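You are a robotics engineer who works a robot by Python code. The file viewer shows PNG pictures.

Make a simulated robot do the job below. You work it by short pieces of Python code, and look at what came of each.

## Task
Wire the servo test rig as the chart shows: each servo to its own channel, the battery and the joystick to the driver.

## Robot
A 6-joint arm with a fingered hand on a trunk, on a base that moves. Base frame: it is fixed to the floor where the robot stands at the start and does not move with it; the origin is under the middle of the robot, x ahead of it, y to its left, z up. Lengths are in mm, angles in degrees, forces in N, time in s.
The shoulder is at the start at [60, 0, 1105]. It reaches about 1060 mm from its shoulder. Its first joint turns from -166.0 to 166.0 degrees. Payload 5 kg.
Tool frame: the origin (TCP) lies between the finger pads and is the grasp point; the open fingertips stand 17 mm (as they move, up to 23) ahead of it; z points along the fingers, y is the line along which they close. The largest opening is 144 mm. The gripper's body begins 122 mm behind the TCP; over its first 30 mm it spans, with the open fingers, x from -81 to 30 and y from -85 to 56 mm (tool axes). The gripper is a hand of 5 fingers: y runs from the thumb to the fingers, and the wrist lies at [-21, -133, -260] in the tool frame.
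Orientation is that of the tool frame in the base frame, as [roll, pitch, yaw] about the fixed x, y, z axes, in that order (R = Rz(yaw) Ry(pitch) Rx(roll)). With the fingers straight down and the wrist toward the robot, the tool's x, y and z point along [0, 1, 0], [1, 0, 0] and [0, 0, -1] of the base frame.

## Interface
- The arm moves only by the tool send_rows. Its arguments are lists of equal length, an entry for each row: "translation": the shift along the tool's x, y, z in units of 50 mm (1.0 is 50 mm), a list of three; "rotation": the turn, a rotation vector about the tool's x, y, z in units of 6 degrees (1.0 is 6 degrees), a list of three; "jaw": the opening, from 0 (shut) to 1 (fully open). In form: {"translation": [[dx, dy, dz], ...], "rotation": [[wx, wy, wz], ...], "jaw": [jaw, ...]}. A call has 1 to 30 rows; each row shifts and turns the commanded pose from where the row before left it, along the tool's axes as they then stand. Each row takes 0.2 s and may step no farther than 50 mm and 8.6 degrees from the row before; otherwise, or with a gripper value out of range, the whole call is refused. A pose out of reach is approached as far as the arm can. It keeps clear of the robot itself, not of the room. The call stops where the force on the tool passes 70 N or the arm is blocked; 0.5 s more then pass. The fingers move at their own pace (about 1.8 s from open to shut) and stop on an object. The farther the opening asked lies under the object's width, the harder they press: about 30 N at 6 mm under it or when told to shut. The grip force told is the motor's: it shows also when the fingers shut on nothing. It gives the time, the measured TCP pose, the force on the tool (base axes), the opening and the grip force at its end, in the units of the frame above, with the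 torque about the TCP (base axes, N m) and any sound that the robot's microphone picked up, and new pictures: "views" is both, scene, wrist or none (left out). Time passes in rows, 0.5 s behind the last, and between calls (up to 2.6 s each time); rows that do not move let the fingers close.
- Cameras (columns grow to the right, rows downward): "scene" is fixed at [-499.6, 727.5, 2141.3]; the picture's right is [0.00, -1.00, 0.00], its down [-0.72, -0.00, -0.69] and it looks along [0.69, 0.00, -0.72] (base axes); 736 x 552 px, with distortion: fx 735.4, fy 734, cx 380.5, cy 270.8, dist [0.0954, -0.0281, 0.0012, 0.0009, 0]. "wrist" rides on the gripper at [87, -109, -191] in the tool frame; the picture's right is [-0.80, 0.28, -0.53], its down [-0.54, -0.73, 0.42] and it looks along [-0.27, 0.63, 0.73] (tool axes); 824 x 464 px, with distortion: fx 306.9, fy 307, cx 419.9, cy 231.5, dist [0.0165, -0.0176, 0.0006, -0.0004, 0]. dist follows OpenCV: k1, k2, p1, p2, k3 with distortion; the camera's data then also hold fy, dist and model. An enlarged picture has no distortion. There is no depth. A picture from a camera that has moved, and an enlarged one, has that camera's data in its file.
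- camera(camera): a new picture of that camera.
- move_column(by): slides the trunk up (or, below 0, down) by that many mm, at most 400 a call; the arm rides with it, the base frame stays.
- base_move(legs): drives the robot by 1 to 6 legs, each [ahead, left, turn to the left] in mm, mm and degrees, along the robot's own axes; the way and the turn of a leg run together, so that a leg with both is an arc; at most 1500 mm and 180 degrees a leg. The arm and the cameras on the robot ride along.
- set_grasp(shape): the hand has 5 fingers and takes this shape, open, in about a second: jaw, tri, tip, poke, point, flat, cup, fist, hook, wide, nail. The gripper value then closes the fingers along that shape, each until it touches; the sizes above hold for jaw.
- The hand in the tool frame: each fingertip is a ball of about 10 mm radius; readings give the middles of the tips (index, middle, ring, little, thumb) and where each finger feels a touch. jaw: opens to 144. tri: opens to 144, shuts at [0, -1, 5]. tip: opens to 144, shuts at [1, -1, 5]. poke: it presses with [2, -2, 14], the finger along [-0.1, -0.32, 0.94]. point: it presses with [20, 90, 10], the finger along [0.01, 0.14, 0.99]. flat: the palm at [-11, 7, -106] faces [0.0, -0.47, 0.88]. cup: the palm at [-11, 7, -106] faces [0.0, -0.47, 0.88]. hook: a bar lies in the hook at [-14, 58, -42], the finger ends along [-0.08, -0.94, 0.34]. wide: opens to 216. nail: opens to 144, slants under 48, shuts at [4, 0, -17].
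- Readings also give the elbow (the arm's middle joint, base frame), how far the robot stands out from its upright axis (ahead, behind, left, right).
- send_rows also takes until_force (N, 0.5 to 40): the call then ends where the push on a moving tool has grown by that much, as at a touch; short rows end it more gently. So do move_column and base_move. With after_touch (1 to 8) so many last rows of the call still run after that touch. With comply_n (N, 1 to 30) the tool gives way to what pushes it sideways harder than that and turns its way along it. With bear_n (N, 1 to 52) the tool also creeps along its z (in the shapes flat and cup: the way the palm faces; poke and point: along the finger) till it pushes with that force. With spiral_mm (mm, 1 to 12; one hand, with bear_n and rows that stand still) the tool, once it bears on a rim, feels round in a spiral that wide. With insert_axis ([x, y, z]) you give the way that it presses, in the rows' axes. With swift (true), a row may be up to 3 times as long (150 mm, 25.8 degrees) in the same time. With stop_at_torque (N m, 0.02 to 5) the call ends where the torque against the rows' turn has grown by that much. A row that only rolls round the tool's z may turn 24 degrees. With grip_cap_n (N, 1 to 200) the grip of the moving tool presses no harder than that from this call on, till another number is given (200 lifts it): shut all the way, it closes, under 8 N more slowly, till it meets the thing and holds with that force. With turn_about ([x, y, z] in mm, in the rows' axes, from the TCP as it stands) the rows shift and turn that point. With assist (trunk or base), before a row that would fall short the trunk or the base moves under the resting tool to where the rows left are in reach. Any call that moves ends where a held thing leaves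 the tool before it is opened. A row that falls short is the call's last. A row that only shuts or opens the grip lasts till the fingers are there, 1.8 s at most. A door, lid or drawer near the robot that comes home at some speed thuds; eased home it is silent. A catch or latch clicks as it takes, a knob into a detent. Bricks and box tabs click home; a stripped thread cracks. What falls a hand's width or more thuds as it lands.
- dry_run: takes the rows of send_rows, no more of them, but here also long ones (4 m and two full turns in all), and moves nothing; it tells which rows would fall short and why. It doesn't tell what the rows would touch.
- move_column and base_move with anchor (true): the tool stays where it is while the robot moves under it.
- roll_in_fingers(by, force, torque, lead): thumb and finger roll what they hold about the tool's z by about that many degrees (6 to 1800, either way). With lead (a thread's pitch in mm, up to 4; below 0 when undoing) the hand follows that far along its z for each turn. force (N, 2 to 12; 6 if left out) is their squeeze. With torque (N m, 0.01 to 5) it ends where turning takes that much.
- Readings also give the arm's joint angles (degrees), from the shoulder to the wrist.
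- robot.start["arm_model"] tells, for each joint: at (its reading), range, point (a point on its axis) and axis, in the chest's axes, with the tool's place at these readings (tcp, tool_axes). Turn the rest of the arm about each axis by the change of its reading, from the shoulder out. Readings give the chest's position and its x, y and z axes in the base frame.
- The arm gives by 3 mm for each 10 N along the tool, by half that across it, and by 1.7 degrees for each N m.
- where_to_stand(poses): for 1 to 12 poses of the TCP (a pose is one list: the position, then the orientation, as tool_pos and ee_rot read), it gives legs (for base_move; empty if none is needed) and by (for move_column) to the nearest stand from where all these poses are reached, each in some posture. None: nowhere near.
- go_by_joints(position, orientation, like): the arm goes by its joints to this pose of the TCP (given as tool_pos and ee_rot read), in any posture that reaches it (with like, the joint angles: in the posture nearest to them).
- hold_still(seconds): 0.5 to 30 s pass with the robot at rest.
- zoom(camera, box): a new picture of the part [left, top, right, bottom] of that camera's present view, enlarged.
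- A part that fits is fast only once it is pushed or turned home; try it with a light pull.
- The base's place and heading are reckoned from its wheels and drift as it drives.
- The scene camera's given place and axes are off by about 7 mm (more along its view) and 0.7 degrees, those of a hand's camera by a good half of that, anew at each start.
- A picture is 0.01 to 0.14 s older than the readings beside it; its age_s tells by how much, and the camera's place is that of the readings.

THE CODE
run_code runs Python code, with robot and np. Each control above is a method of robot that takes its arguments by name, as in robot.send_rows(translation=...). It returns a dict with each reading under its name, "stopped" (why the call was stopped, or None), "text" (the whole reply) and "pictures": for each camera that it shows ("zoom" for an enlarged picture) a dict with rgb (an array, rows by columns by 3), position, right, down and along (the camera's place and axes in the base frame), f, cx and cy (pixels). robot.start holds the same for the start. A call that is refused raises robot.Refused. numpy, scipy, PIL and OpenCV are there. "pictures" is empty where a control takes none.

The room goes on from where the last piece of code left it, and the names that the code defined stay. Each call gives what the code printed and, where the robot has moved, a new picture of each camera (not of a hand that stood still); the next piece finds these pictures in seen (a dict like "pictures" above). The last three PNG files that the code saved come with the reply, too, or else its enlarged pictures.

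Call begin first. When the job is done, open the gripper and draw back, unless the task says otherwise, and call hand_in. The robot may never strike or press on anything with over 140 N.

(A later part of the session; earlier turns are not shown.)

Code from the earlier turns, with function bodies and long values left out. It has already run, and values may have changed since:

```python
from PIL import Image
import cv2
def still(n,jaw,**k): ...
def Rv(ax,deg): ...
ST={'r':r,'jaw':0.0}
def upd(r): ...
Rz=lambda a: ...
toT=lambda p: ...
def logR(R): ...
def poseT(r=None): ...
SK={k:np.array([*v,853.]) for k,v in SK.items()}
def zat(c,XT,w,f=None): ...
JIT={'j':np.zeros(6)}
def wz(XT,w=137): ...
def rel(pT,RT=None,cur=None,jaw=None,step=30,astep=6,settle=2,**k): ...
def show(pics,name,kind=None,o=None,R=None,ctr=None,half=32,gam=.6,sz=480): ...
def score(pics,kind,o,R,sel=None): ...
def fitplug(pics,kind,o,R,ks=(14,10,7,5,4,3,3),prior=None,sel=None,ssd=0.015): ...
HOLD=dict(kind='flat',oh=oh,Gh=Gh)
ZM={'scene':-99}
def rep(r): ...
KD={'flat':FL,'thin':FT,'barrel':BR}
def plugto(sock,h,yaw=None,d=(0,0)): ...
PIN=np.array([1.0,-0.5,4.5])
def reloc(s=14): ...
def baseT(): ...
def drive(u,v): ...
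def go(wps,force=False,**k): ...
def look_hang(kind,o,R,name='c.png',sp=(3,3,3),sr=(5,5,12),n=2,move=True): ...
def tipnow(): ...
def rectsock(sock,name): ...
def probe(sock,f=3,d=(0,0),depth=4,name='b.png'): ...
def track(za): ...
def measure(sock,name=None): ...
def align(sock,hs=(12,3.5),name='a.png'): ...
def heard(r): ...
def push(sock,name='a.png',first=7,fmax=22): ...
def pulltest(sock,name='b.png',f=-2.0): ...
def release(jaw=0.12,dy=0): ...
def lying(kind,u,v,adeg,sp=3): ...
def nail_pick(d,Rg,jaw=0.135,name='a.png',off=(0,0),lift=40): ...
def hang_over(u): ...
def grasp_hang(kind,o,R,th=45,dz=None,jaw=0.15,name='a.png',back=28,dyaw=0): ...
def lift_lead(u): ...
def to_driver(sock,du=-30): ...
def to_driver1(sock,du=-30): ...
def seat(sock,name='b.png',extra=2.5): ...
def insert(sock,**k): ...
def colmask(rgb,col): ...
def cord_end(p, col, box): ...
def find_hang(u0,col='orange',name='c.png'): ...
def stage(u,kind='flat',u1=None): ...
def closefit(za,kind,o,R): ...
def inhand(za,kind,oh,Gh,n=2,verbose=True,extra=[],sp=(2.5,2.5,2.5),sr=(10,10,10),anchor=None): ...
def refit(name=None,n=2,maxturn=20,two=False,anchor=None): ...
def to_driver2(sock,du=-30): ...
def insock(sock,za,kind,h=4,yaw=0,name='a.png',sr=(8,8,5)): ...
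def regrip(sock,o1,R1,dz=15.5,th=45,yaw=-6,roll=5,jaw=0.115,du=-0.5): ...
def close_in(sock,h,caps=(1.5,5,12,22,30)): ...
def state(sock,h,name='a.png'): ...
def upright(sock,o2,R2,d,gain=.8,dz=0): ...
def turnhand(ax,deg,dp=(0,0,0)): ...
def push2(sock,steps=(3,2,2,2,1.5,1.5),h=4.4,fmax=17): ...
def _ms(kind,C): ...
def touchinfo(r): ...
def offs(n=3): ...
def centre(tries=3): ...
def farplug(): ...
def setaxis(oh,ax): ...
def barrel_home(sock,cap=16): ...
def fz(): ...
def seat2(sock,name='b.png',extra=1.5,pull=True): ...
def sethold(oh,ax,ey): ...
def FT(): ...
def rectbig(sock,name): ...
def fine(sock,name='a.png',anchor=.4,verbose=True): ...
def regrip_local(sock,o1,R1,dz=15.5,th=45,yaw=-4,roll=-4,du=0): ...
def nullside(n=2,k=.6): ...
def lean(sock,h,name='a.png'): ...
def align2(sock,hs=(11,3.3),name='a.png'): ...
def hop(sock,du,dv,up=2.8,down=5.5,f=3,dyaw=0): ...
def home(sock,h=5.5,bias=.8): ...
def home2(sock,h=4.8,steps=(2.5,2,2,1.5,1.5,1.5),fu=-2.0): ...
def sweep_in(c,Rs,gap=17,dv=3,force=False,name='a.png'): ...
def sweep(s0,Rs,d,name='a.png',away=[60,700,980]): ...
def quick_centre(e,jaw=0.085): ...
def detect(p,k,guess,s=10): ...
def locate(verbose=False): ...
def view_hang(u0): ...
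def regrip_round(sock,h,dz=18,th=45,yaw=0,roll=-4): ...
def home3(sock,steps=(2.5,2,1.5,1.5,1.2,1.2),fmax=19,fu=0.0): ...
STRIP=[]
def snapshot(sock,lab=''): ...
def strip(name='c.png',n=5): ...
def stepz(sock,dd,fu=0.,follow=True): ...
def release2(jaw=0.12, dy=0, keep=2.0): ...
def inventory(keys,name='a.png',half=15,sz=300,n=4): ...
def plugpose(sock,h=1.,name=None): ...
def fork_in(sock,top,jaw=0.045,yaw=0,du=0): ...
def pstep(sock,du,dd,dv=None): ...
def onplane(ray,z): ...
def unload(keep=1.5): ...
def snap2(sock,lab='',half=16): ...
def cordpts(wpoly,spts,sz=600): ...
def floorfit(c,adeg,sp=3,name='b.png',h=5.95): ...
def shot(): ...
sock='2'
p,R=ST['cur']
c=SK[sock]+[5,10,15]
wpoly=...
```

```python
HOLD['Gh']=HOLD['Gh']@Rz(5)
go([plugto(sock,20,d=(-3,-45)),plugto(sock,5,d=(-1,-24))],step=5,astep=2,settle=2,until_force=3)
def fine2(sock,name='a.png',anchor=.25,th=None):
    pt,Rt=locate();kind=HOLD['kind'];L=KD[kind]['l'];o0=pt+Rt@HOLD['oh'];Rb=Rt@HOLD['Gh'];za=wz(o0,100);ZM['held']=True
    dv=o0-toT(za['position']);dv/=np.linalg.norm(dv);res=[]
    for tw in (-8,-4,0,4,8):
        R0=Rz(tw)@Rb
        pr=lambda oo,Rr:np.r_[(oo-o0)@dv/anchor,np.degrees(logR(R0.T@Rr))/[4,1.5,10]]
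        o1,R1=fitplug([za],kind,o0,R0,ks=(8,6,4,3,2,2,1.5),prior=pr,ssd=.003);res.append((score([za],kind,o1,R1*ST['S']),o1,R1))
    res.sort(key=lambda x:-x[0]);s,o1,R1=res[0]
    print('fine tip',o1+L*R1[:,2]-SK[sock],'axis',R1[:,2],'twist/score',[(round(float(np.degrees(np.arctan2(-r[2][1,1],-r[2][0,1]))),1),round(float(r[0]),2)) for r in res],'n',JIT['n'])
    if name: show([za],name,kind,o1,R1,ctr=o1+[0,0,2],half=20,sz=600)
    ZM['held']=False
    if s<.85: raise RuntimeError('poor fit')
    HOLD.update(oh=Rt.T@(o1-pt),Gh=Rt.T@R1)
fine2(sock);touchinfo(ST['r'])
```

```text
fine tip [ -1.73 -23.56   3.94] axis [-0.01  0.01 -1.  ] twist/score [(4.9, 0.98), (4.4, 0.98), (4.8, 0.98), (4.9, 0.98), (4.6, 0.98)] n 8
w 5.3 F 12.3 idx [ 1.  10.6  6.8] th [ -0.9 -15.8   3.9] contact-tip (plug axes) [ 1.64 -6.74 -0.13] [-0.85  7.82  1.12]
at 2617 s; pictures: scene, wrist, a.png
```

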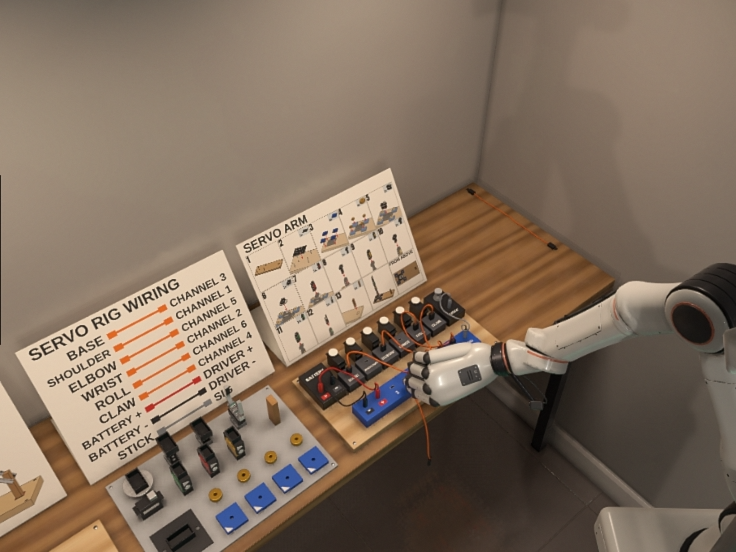

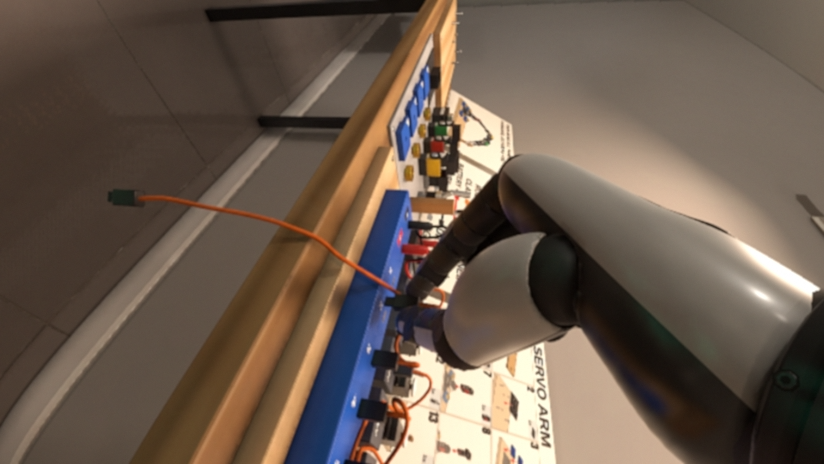

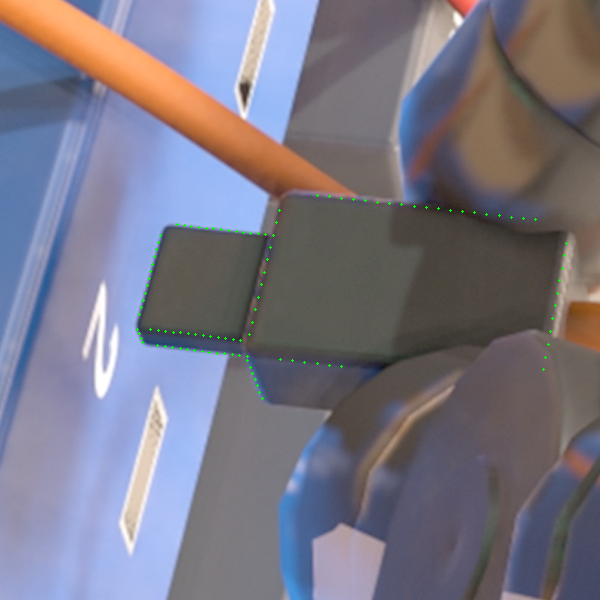

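```python
go([plugto(sock,4,d=(0,-20)),plugto(sock,4,d=(0,10)),plugto(sock,3.3)],step=3,astep=1.5,settle=2,until_force=3);print(FT())
fine2(sock);touchinfo(ST['r'])
c=SK[sock]+[0,0,12];show([wz(c,220),zat('scene',c,100)],'b.png',ctr=c,half=45,sz=500)
```

```text
[0.01 0.07 0.55]
fine tip [0.13 0.19 3.01] axis [ 0.01 -0.01 -1.  ] twist/score [(0.6, 0.99), (1.0, 0.99), (0.5, 0.99), (0.9, 0.99), (0.9, 0.99)] n 7
w 5.3 F 11.9 idx [ 1.  10.6  6.8] th [ -0.9 -15.8   3.9] contact-tip (plug axes) [ 0.87 -6.51 -0.09] [-1.16  7.79  0.84]
at 2622 s; pictures: scene, wrist, a.png, b.png
```

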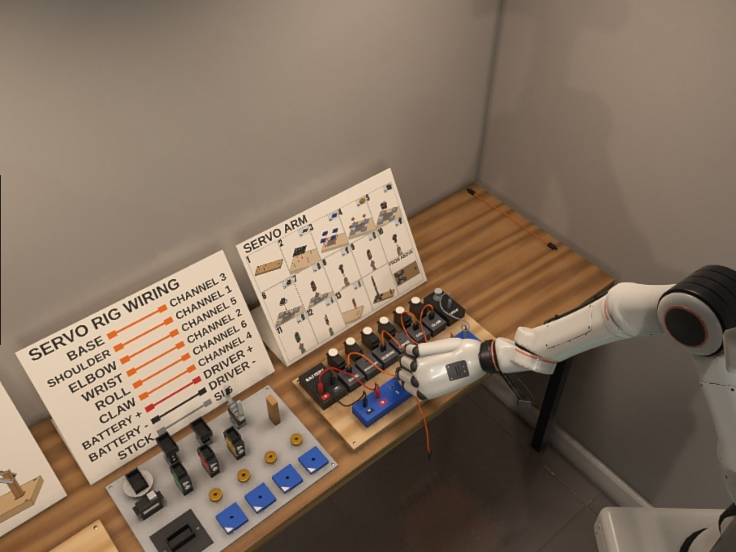

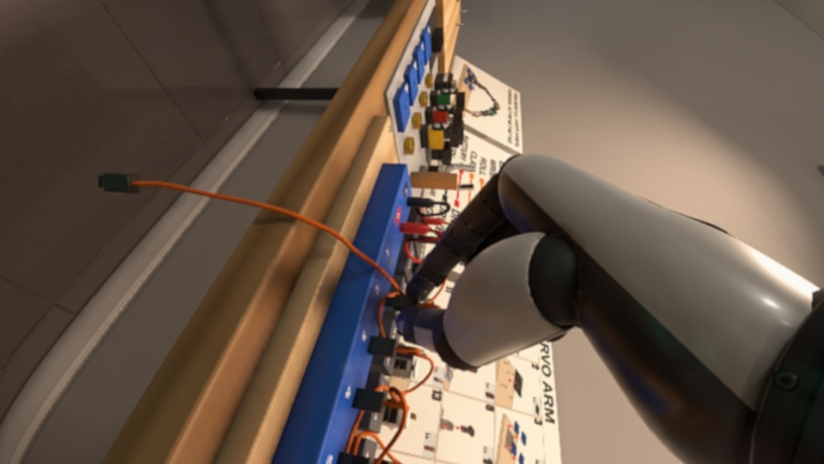

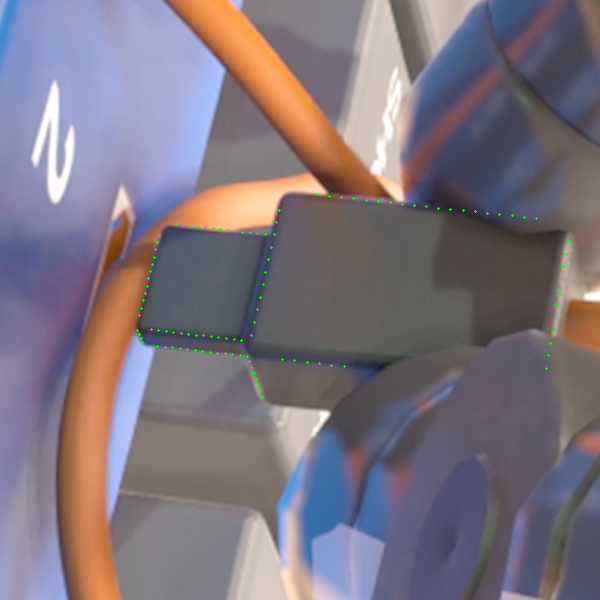

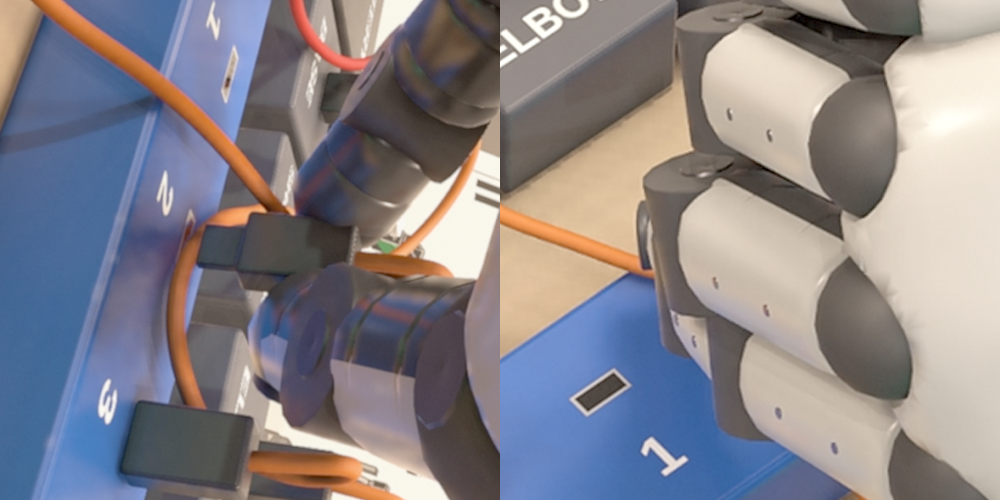

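```python
go([plugto(sock,8,d=(0,-3)),plugto(sock,8,d=(2,-24))],step=3,astep=1.5,settle=2,until_force=3);locate()
go([plugto(sock,1.3,d=(3,-24))],step=2,settle=1,until_force=3)
STRIP.clear()
def view(lab=''):
    c0=ST['cur'];locate();ST['cur']=c0;c=SK[sock]+[5,10,12];show([wz(c,220)],'c.png',ctr=c,half=45,sz=400);im=np.array(Image.open('c.png')).copy();cv2.putText(im,lab,(4,18),cv2.FONT_HERSHEY_SIMPLEX,.55,(255,255,0),1);STRIP.append(im)
for h,dv in ((1.3,0),(1.3,21),(-6,28),(-6,38)):
    go([plugto(sock,h,d=(3,dv))],step=2.5,settle=1,until_force=3);print(FT());view('%d %d'%(h,dv))
go([plugto(sock,35,d=(0,34)),plugto(sock,45,d=(-3,-40))],step=6,settle=2,until_force=3);view('out');touchinfo(ST['r'])
strip(n=3)
c=SK[sock]+[5,10,15];show([wz(c,220),zat('scene',c,100)],'a.png',ctr=c,half=55,sz=600)
```

```text
[0.16 0.51 0.5 ]
[-0.79 -0.65 -0.3 ]
[-0.68 -0.99  3.4 ]
[-0.49 -2.96  2.  ]
w 5.3 F 12.3 idx [ 1.  10.6  6.8] th [ -1.4 -16.8   3.2] contact-tip (plug axes) [ 1.3  -6.51  0.47] [-0.48  8.46  1.72]
at 2642 s; pictures: scene, wrist, c.png, a.png
```

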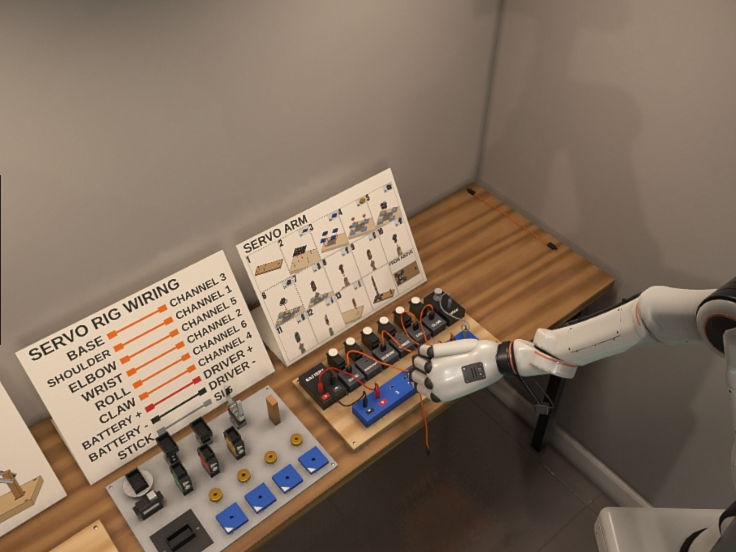

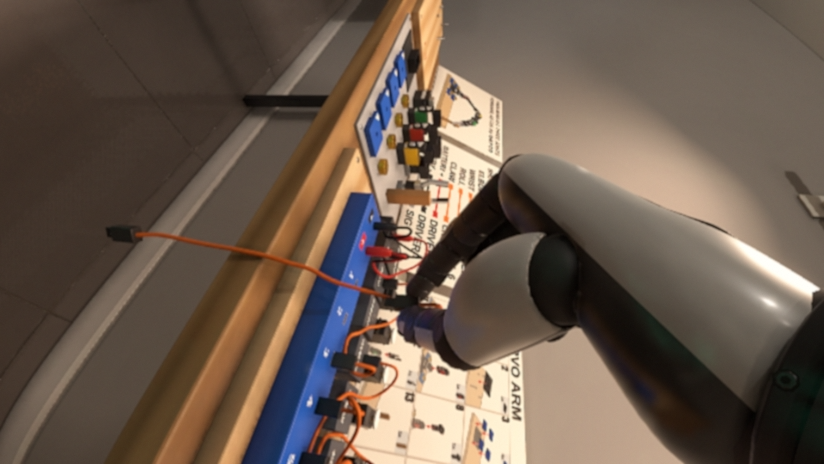

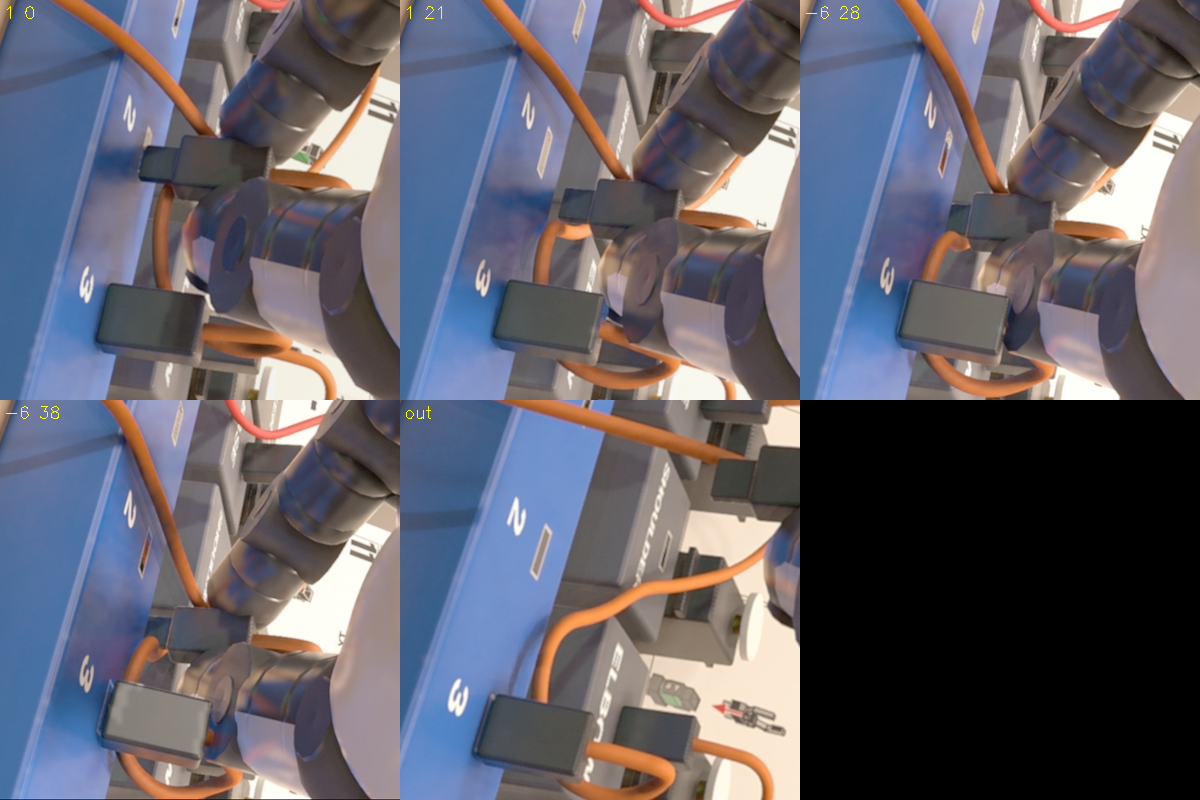

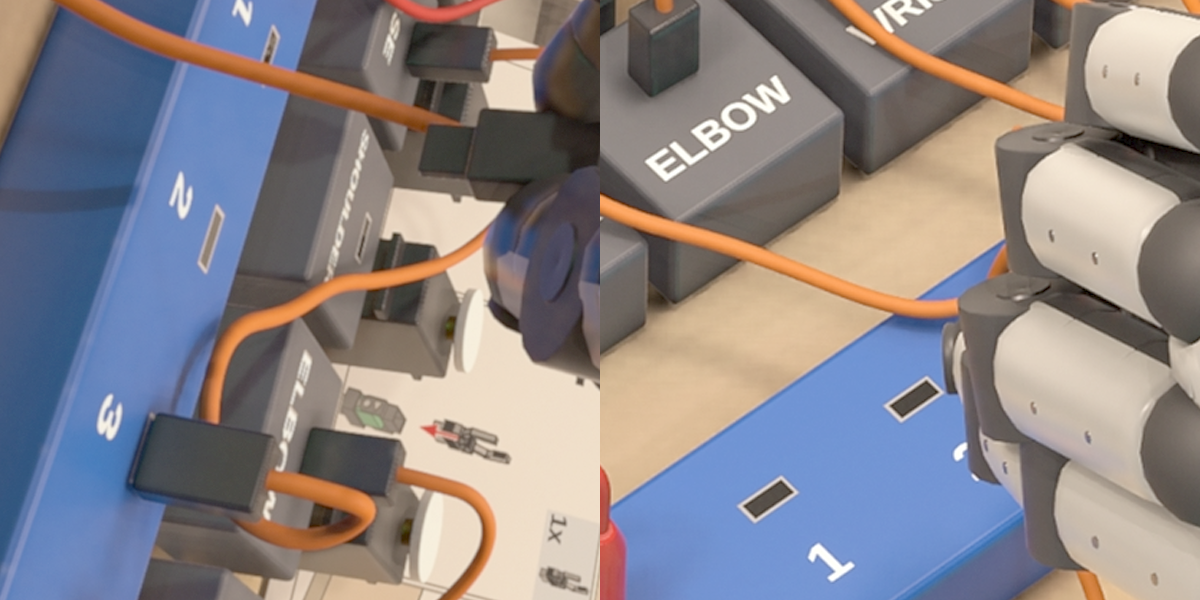

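```python
go([plugto(sock,18,d=(-2,-28)),plugto(sock,5,d=(-1,-20))],step=5,astep=2,settle=2,until_force=3)
fine2(sock,None)
go([plugto(sock,3.3)],step=3,astep=1.5,settle=2,until_force=3);print(FT())
fine2(sock);touchinfo(ST['r'])
```

```text
fine tip [ -0.61 -20.07   2.98] axis [ 0.03 -0.01 -1.  ] twist/score [(2.1, 0.99), (2.0, 0.99), (2.0, 0.99), (2.2, 0.99), (2.2, 0.99)] n 7
[ 0.3  -0.25  0.21]
fine tip [0.26 0.06 4.62] axis [ 0.01 -0.   -1.  ] twist/score [(1.7, 0.99), (1.5, 0.99), (1.5, 0.99), (1.7, 0.99), (1.7, 0.99)] n 8
w 5.3 F 12.0 idx [ 1.  10.6  6.8] th [ -1.4 -16.8   3.2] contact-tip (plug axes) [ 1.92 -6.75  0.23] [-1.43  8.88  0.5 ]
at 2648 s; pictures: scene, wrist, a.png
```

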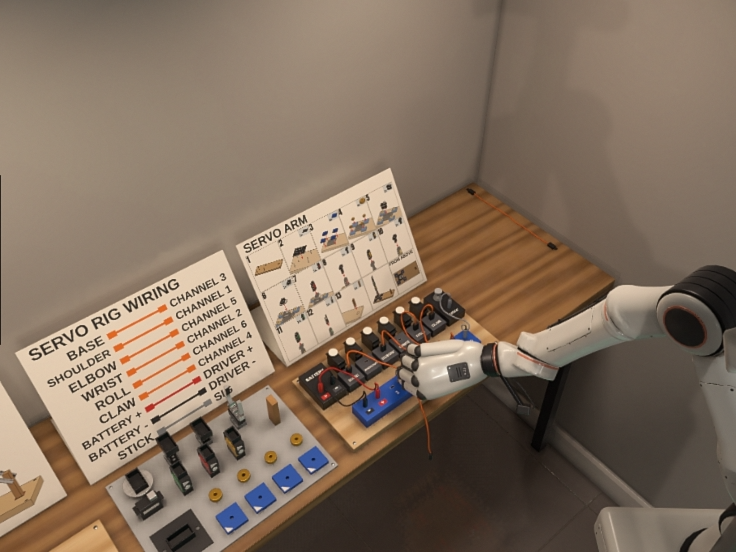

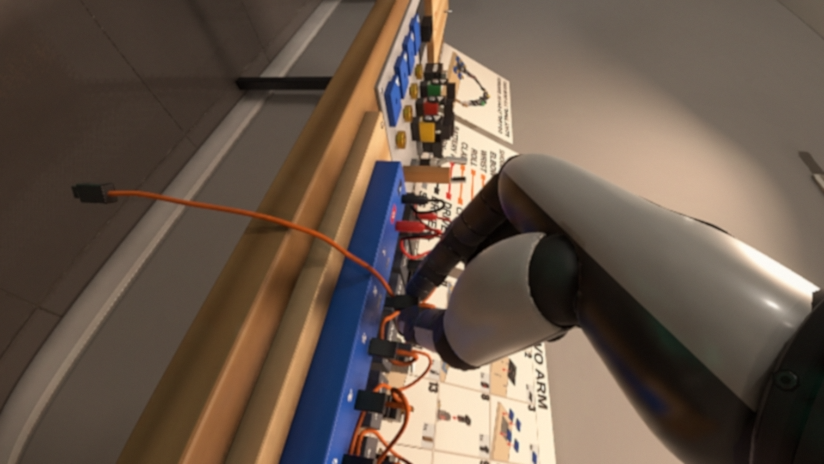

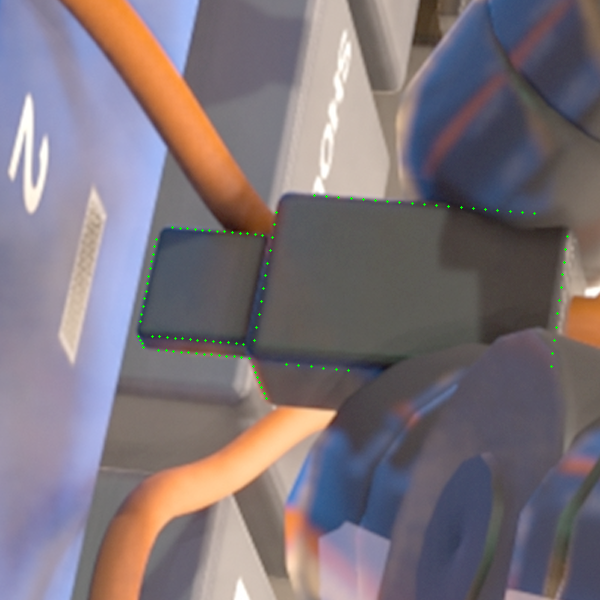

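```python
def thetascan(sock,ths=(-8,-4,0,4)):
    c0=ST['cur'];pt,Rt=locate();o0=pt+Rt@HOLD['oh'];Rb=Rt@HOLD['Gh'];za=wz(o0,100);ZM['held']=True
    dv=o0-toT(za['position']);dv/=np.linalg.norm(dv)
    for a in ths:
        R0=Rb@Rv([0,1,0],a)
        pr=lambda oo,Rr:np.r_[(oo-o0)@dv/1.5,np.degrees(logR(R0.T@Rr))/[8,30,10]]
        o1,R1=fitplug([za],'flat',o0,R0,ks=(6,4,3,2,2,1.5,1.5),prior=pr,ssd=.002);G=Rt.T@R1
        print(a,'theta %.1f'%np.degrees(np.arctan2(G[0,2],G[2,2])),'score %.3f'%score([za],'flat',o1,R1*ST['S']),'twist %.1f'%np.degrees(np.arctan2(-R1[1,1],-R1[0,1])),'tip',o1+8.1*R1[:,2]-SK[sock],'pinch',R1.T@(pt+Rt@PIN-o1))
    ZM['held']=False
print('held theta',np.degrees(np.arctan2(HOLD['Gh'][0,2],HOLD['Gh'][2,2])));thetascan(sock)
```

```text
held theta 52.961359755536556
-8 theta 53.4 score 0.986 twist 1.4 tip [0.11 0.45 4.54] pinch [  1.5    0.58 -15.74]
-4 theta 58.0 score 0.982 twist 2.4 tip [ 0.51 -0.47  4.18] pinch [  2.63   0.04 -16.  ]
0 theta 58.2 score 0.982 twist 1.8 tip [ 0.51 -0.5   4.18] pinch [  2.67   0.06 -16.  ]
4 theta 58.1 score 0.982 twist 1.7 tip [ 0.49 -0.48  4.18] pinch [  2.65   0.08 -15.99]
at 2648 s; pictures: 6003_zoom.png, 6004_zoom.png, 6006_zoom.png
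```

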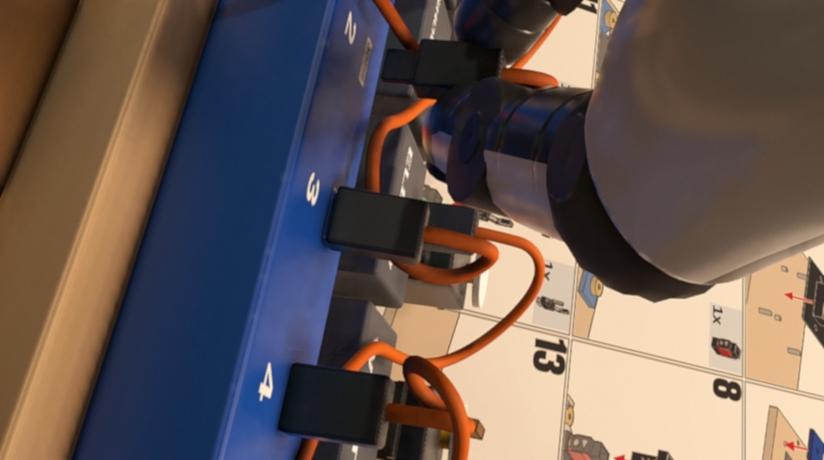

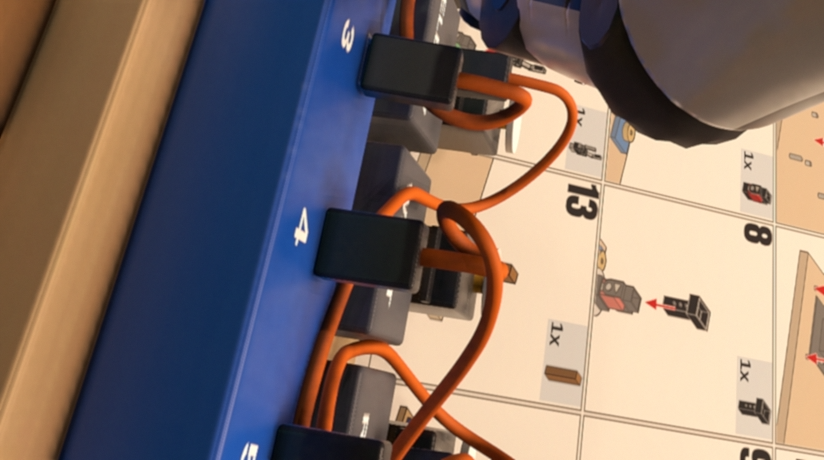

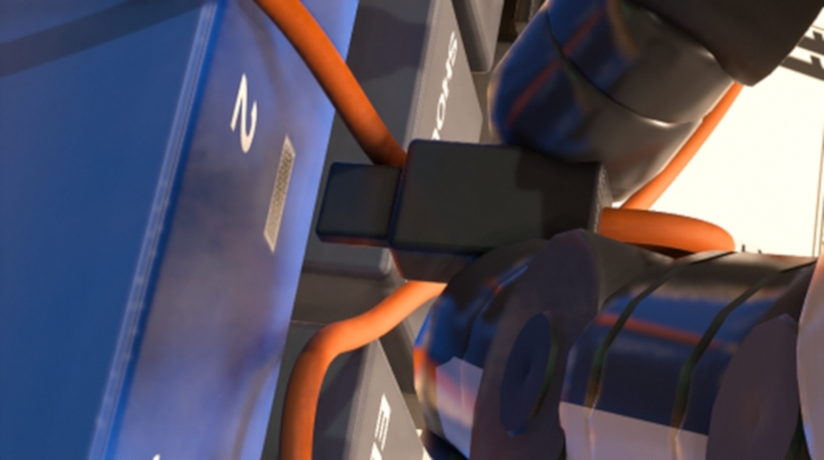

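```python
go([plugto(sock,3.3)],step=2,astep=1,settle=2,until_force=3);fine2(sock,None)
probe(sock,f=3,depth=4);touchinfo(ST['r']);c0=ST['cur'];rectbig(sock,'c.png');ST['cur']=c0
```

```text
fine tip [-0.35 -0.29  3.36] axis [-0. -0. -1.] twist/score [(-0.6, 0.99), (-0.7, 0.99), (-0.5, 0.99), (-0.6, 0.99), (-0.5, 0.99)] n 8
STOP stopped in row 9: the force on the tool changed by as much as was asked; the commanded pose now lies on the row's line, as far along as the tool got
{'contact_force': [-0.7, -0.1, 1.8], 'touch': [[1.6, 4.4, 5.7], None, None, None, [-1.4, -8.6, 5.2]], 'width': 5.3, 'gripper_force': 11.9} [] stopped in row 9: the force on the tool changed by as much as was asked; the commanded pose now lies on the row's line, as far along as the tool got
tip by hand pose [-0.45  0.97 -1.82] 7
w 5.3 F 11.9 idx [ 1.  10.6  6.8] th [ -1.7 -16.2   3.4] contact-tip (plug axes) [ 1.99 -5.95  0.79] [-2.2   7.5   0.12]
at 2652 s; pictures: scene, wrist, b.png, c.png
```

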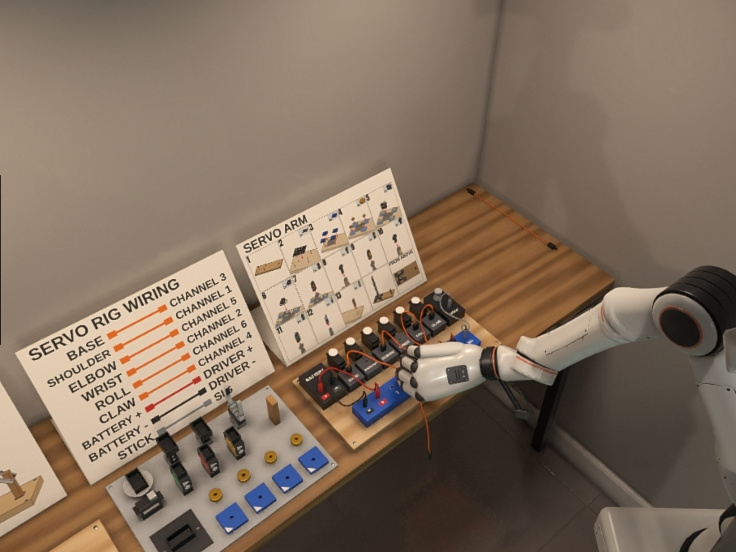

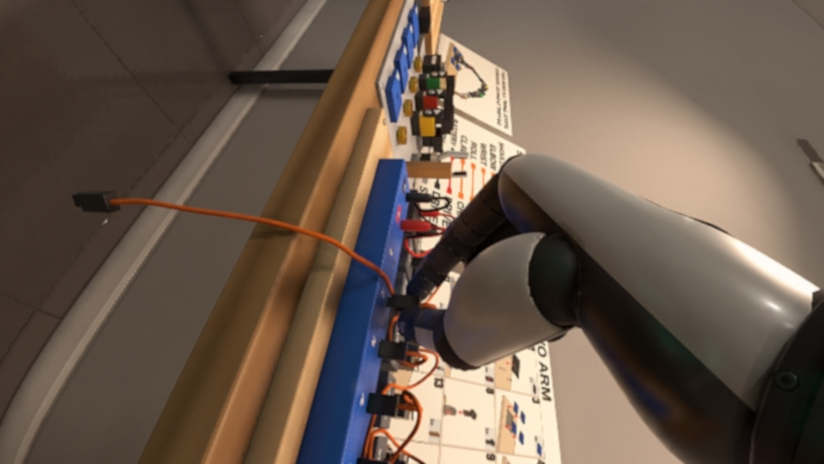

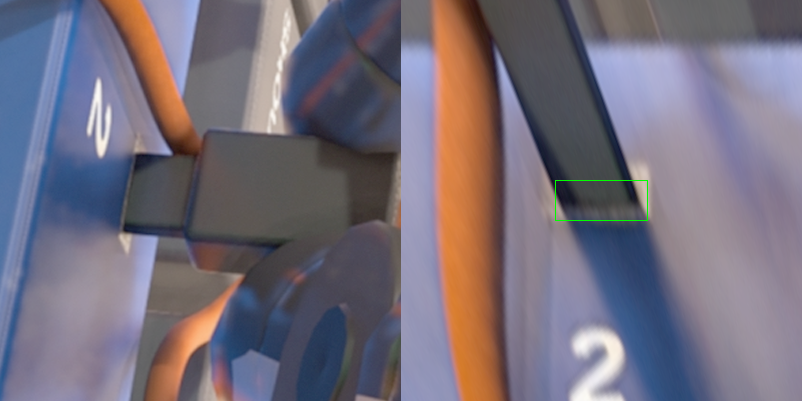

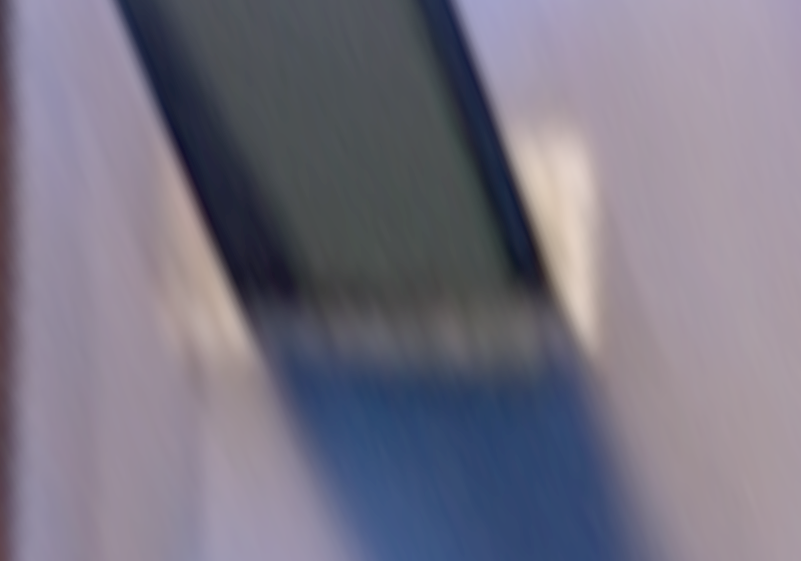

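```python
a,h,d_=lean(sock,6.6,name=None)
p,R=ST['cur'];r=rel(p+[0.3,-0.7,-0.3],R,step=.5,settle=3);a,h,d_=lean(sock,h,name=None)
for dd in (1.5,1.5):
    p,R=ST['cur'];F=FT();r=rel(p+[0.1,float(np.clip(F[1]*.4,-.5,.5)),-dd],R,step=.6,settle=3,until_force=4)
    if not ST.get('cur'): locate()
    a,h,d_=lean(sock,h)
    if FT()[2]>5.5: break
c0=ST['cur'];locate();rectsock(sock,'b.png');ST['cur']=c0
```

```text
lean -0.9 (tip to the right +) h 6.9 s 0.98 pinch [  0.05   1.28 -14.93] F [-0.37 -0.6   1.8 ] idx [1.0, 10.6, 6.8] th [-1.7, -16.2, 3.4] []
lean -0.9 (tip to the right +) h 6.8 s 0.98 pinch [  1.1    1.05 -15.04] F [-0.64  0.2   2.45] idx [1.0, 10.6, 6.8] th [-1.7, -16.2, 3.4] []
lean 0.3 (tip to the right +) h 6.7 s 0.98 pinch [  1.2    0.76 -14.89] F [-0.36  0.36  4.41] idx [1.0, 10.6, 6.8] th [-1.7, -16.2, 3.4] []
lean 0.6 (tip to the right +) h 6.6 s 0.98 pinch [  1.46   0.49 -14.38] F [-1.2   0.19  6.61] idx [2.4, 11.7, 6.0] th [-1.7, -15.0, 3.3] []
at 2656 s; pictures: scene, wrist, a.png, b.png
```

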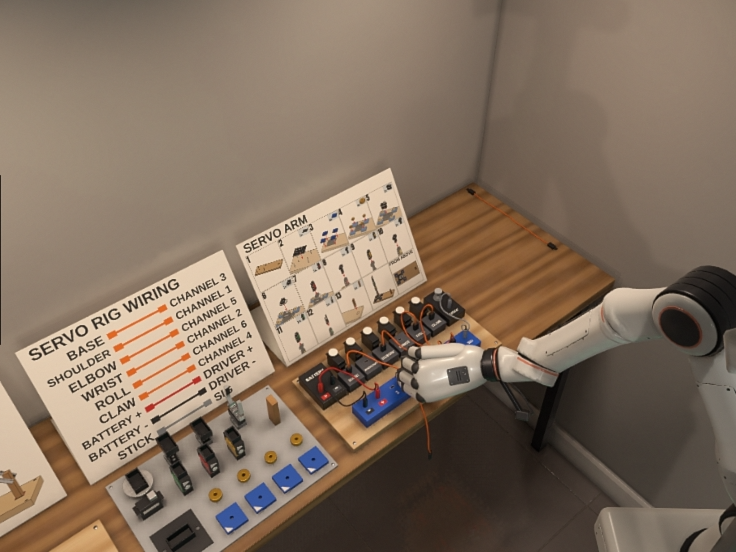

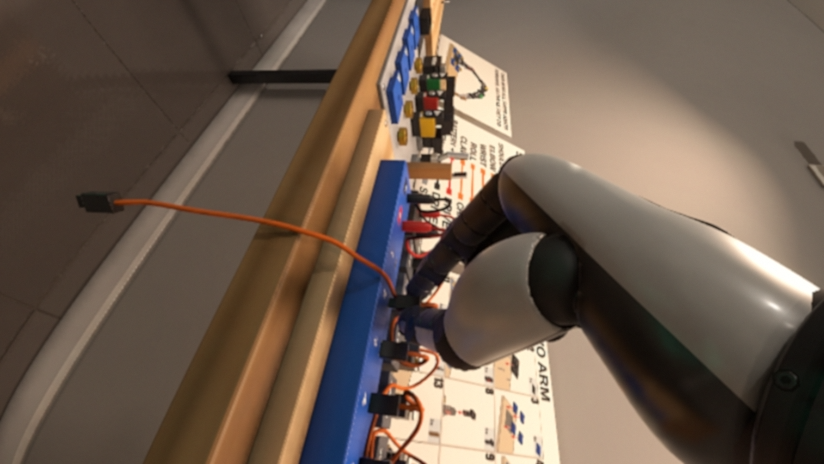

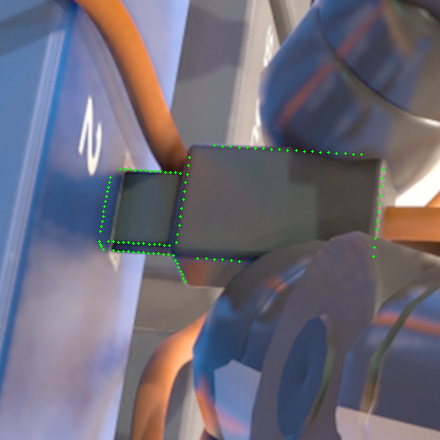

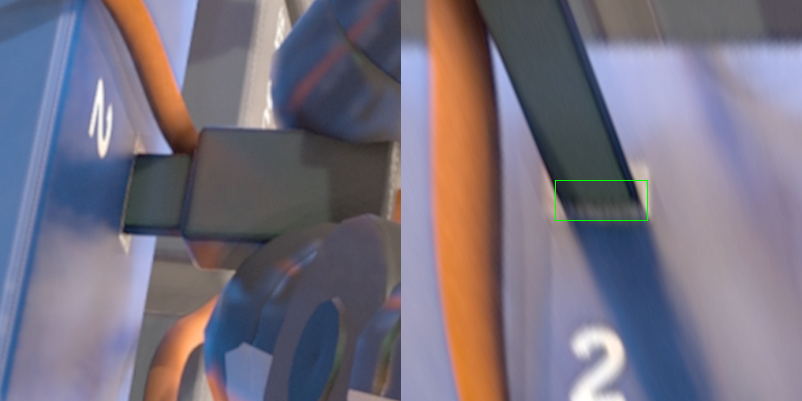

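```python
p,R=ST['cur'];rel(p+[0,0,6.2],R,step=1.2,settle=2);fine2(sock,'a.png',anchor=.5);touchinfo(ST['r'])
p,R=ST['cur'];e=SK[sock]-tipnow();print(e)
rel(p+[e[0],0,0],R,step=.6,settle=2);p,R=ST['cur']
r=rel(p+[0,0,e[2]-4],R,step=.6,settle=0,until_force=3);rep(r)
rectbig(sock,'c.png');print('tip by hand pose',tipnow()-SK[sock]);a,h,d_=lean(sock,6,name='b.png')
```

```text
fine tip [-0.68 -0.36  0.45] axis [-0.06  0.05 -1.  ] twist/score [(-3.4, 0.99), (-3.1, 0.99), (-3.1, 0.99), (-3.3, 0.99), (-3.2, 0.99)] n 7
w 4.8 F 11.4 idx [ 2.6 10.5  6. ] th [ -0.3 -16.4   3.9] contact-tip (plug axes) [-0.03 -6.4  -0.52] [-1.21  8.62 -0.52]
[ 0.68  0.36 -0.45]
STOP stopped in row 8: the force on the tool changed by as much as was asked; the commanded pose now lies on the row's line, as far along as the tool got
{'contact_force': [-0.5, 1.1, 0.9], 'touch': [[0.9, 4.5, 6.3], None, None, None, [-0.3, -7.5, 5.1]], 'width': 4.8, 'gripper_force': 12.2} [] stopped in row 8: the force on the tool changed by as much as was asked; the commanded pose now lies on the row's line, as far along as the tool got
tip by hand pose [-0.66 -0.12 -1.66]
lean -1.5 (tip to the right +) h 6.7 s 0.98 pinch [  1.4    0.58 -15.6 ] F [-1.17  0.31  0.9 ] idx [2.6, 10.5, 6.0] th [-1.1, -16.0, 4.3] []
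at 2660 s; pictures: scene, wrist, a.png, c.png, b.png
```

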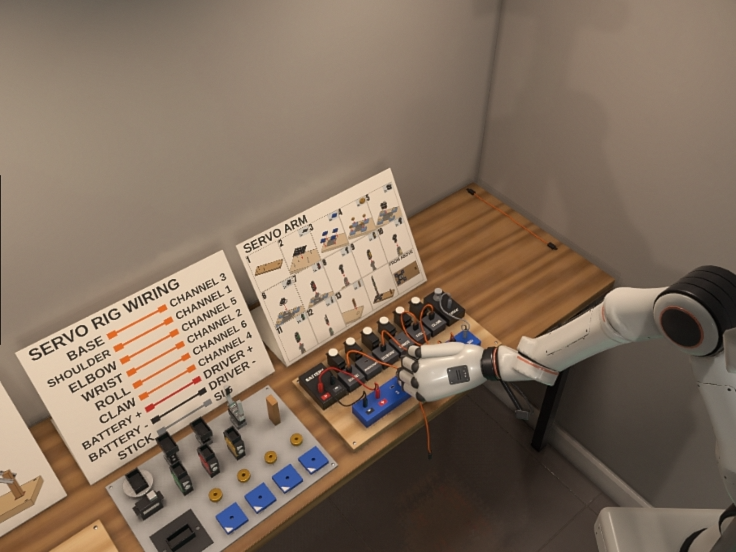

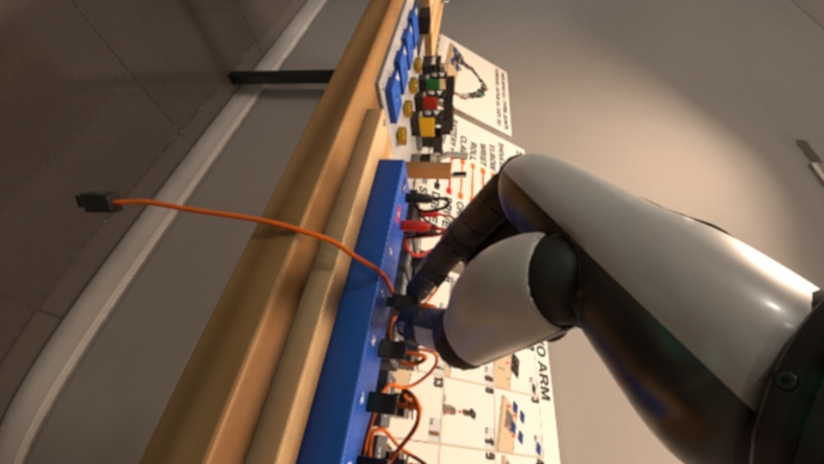

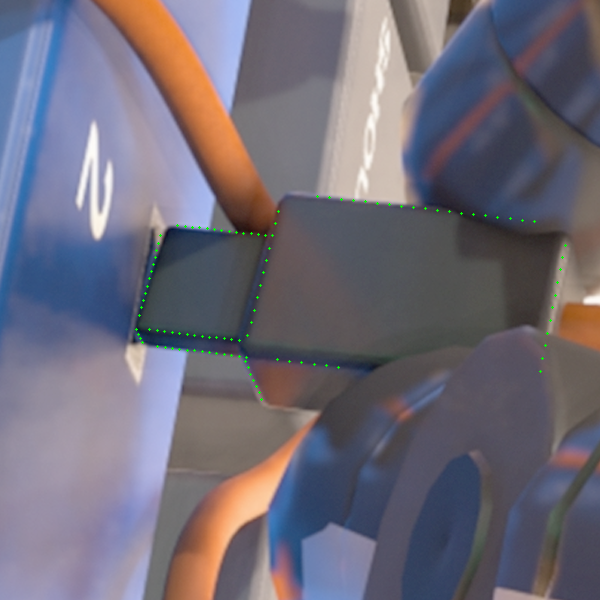

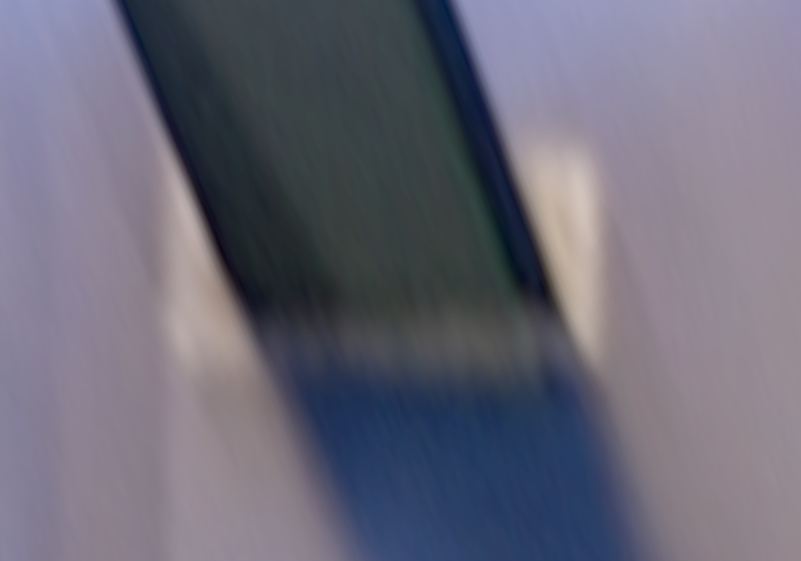

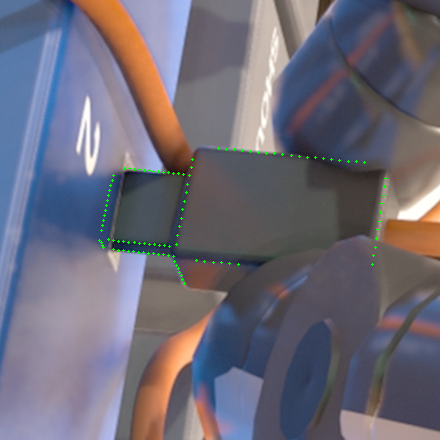

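```python
def about(sock,Q,dz=0,dp=(0,0),settle=2,**k):
    p,R=ST['cur'];c=SK[sock]+[0,0,-1];r=rel(c+Q@(p-c)+[dp[0],dp[1],-dz],Q@R,step=.7,astep=1.2,settle=settle,**k)
    if not ST.get('cur'): ST['cur']=poseT()
    return r
about(sock,Rv([1,0,0],-2)@Rz(3),dz=1.2,settle=3);a,h,d_=lean(sock,h,name=None)
for tw in (4,-8,8,-4):
    about(sock,Rz(tw),dz=.7 if FT()[2]<3 else 0,settle=3);a,h,d_=lean(sock,h)
    if h<5.8: break
```

```text
lean -4.0 (tip to the right +) h 6.9 s 0.98 pinch [  0.43   1.25 -14.95] F [-1.12  0.26  2.49] idx [2.6, 10.5, 6.0] th [-1.1, -16.0, 4.3] []
lean -3.8 (tip to the right +) h 6.5 s 0.98 pinch [  0.66   1.24 -14.84] F [-0.6   0.3   3.19] idx [2.6, 10.5, 6.0] th [-2.4, -16.0, 3.9] []
lean -1.8 (tip to the right +) h 6.0 s 0.98 pinch [  1.48   0.87 -14.89] F [-1.1   1.11  2.4 ] idx [2.6, 10.5, 6.0] th [-2.4, -16.0, 3.9] []
lean -3.4 (tip to the right +) h 6.0 s 0.98 pinch [  0.22   1.42 -14.42] F [-0.33 -0.27  4.21] idx [2.6, 10.5, 6.0] th [-2.4, -16.0, 3.9] []
lean -3.2 (tip to the right +) h 5.8 s 0.98 pinch [  0.6    1.13 -14.78] F [-0.02  0.38  4.17] idx [2.6, 10.5, 6.0] th [-0.5, -15.4, 3.7] []
at 2669 s; pictures: scene, wrist, a.png
```

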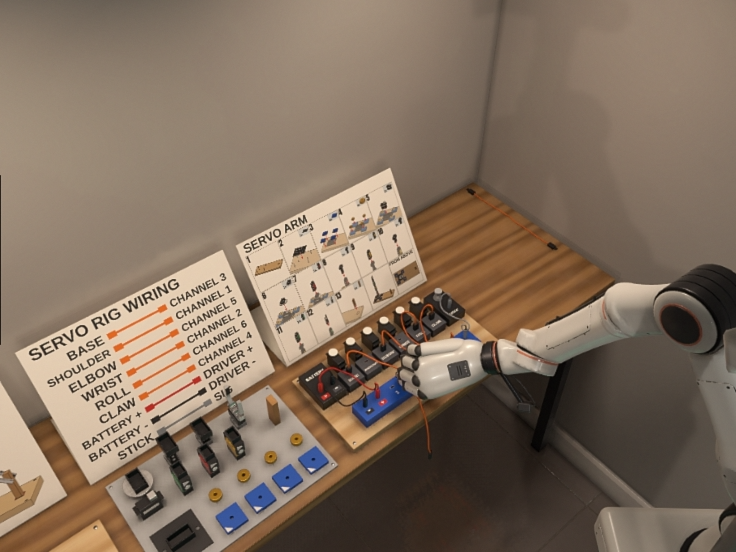

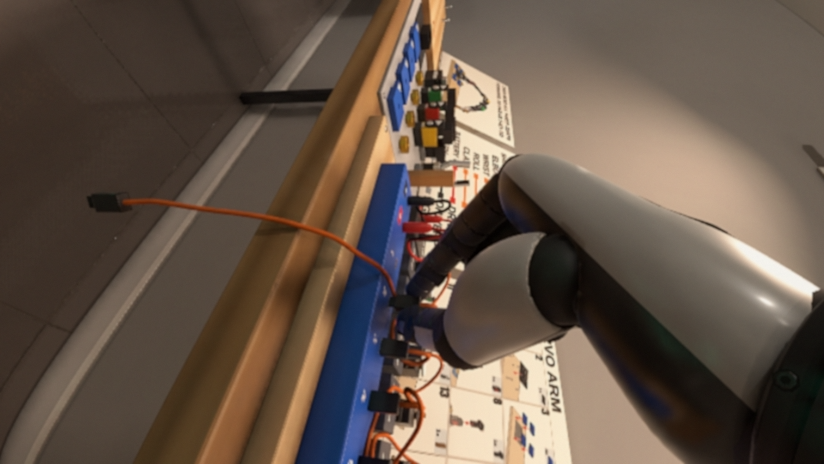

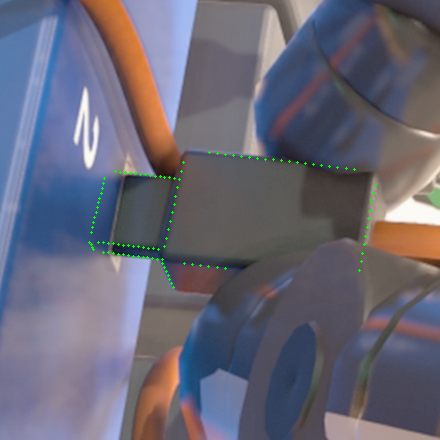

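```python
about(sock,np.eye(3),dp=(-.6,0),dz=.3,settle=3);a,h,d_=lean(sock,h,name=None)
for cap in (18,26): r=upd(still(3,0,grip_cap_n=cap))
a,h,d_=lean(sock,h,name=None)
def pushw(sock,h,steps=(2,2,1.5,1.5,1.5,1.5,1.2),fmax=13,wig=2.5):
    a=0;hd=[];sg=1
    for dd in steps:
        F=FT();du=float(np.clip(.12*a+.15*F[0],-.6,.6));dv=float(np.clip(F[1]*.4,-.7,.7))
        r=about(sock,Rz(sg*wig*(1 if dd!=steps[0] or sg<0 else .5)),dz=dd,dp=(du,dv),settle=3,until_force=9);sg=-sg;hd=heard(r)
        a,h,d=lean(sock,h)
        if hd or FT()[2]>fmax or r['fingertips'][4][0]<-5: break
    return bool(hd),a,h
ok,a,h=pushw(sock,h);print(ok)
c0=ST['cur'];locate();rectsock(sock,'b.png');ST['cur']=c0
```

```text
lean -3.3 (tip to the right +) h 5.8 s 0.98 pinch [  0.6    1.15 -14.8 ] F [-0.14 -0.16  3.87] idx [2.6, 10.5, 6.0] th [-0.5, -15.4, 3.7] []
lean -2.3 (tip to the right +) h 5.8 s 0.97 pinch [  0.75   0.9  -14.57] F [-0.56 -0.13  3.39] idx [2.6, 10.5, 6.0] th [-2.4, -14.6, 4.4] []
lean 0.6 (tip to the right +) h 5.5 s 0.97 pinch [  0.75   0.46 -14.01] F [-0.54 -0.39  5.7 ] idx [2.2, 12.7, 5.9] th [-1.3, -13.5, 4.6] []
lean -0.3 (tip to the right +) h 4.8 s 0.97 pinch [  0.79   0.67 -13.65] F [-1.45  0.36  8.84] idx [2.2, 12.7, 5.9] th [-2.8, -14.4, 3.4] []
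lean 0.0 (tip to the right +) h 4.0 s 0.96 pinch [  1.05   0.66 -13.8 ] F [-0.53  0.06  9.22] idx [2.2, 12.7, 5.9] th [-2.0, -14.1, 3.9] []
lean 3.3 (tip to the right +) h 2.0 s 0.96 pinch [  0.56   0.65 -13.46] F [-1.33 -0.32  6.96] idx [2.5, 11.7, 7.0] th [-4.4, -12.7, 3.3] []
lean 2.0 (tip to the right +) h 1.2 s 0.96 pinch [  0.77   0.74 -13.07] F [-2.73 -0.47  6.8 ] idx [2.5, 11.7, 7.0] th [-4.4, -12.7, 3.3] ['heard: snap']
True
at 2679 s; pictures: scene, wrist, a.png, b.png
```

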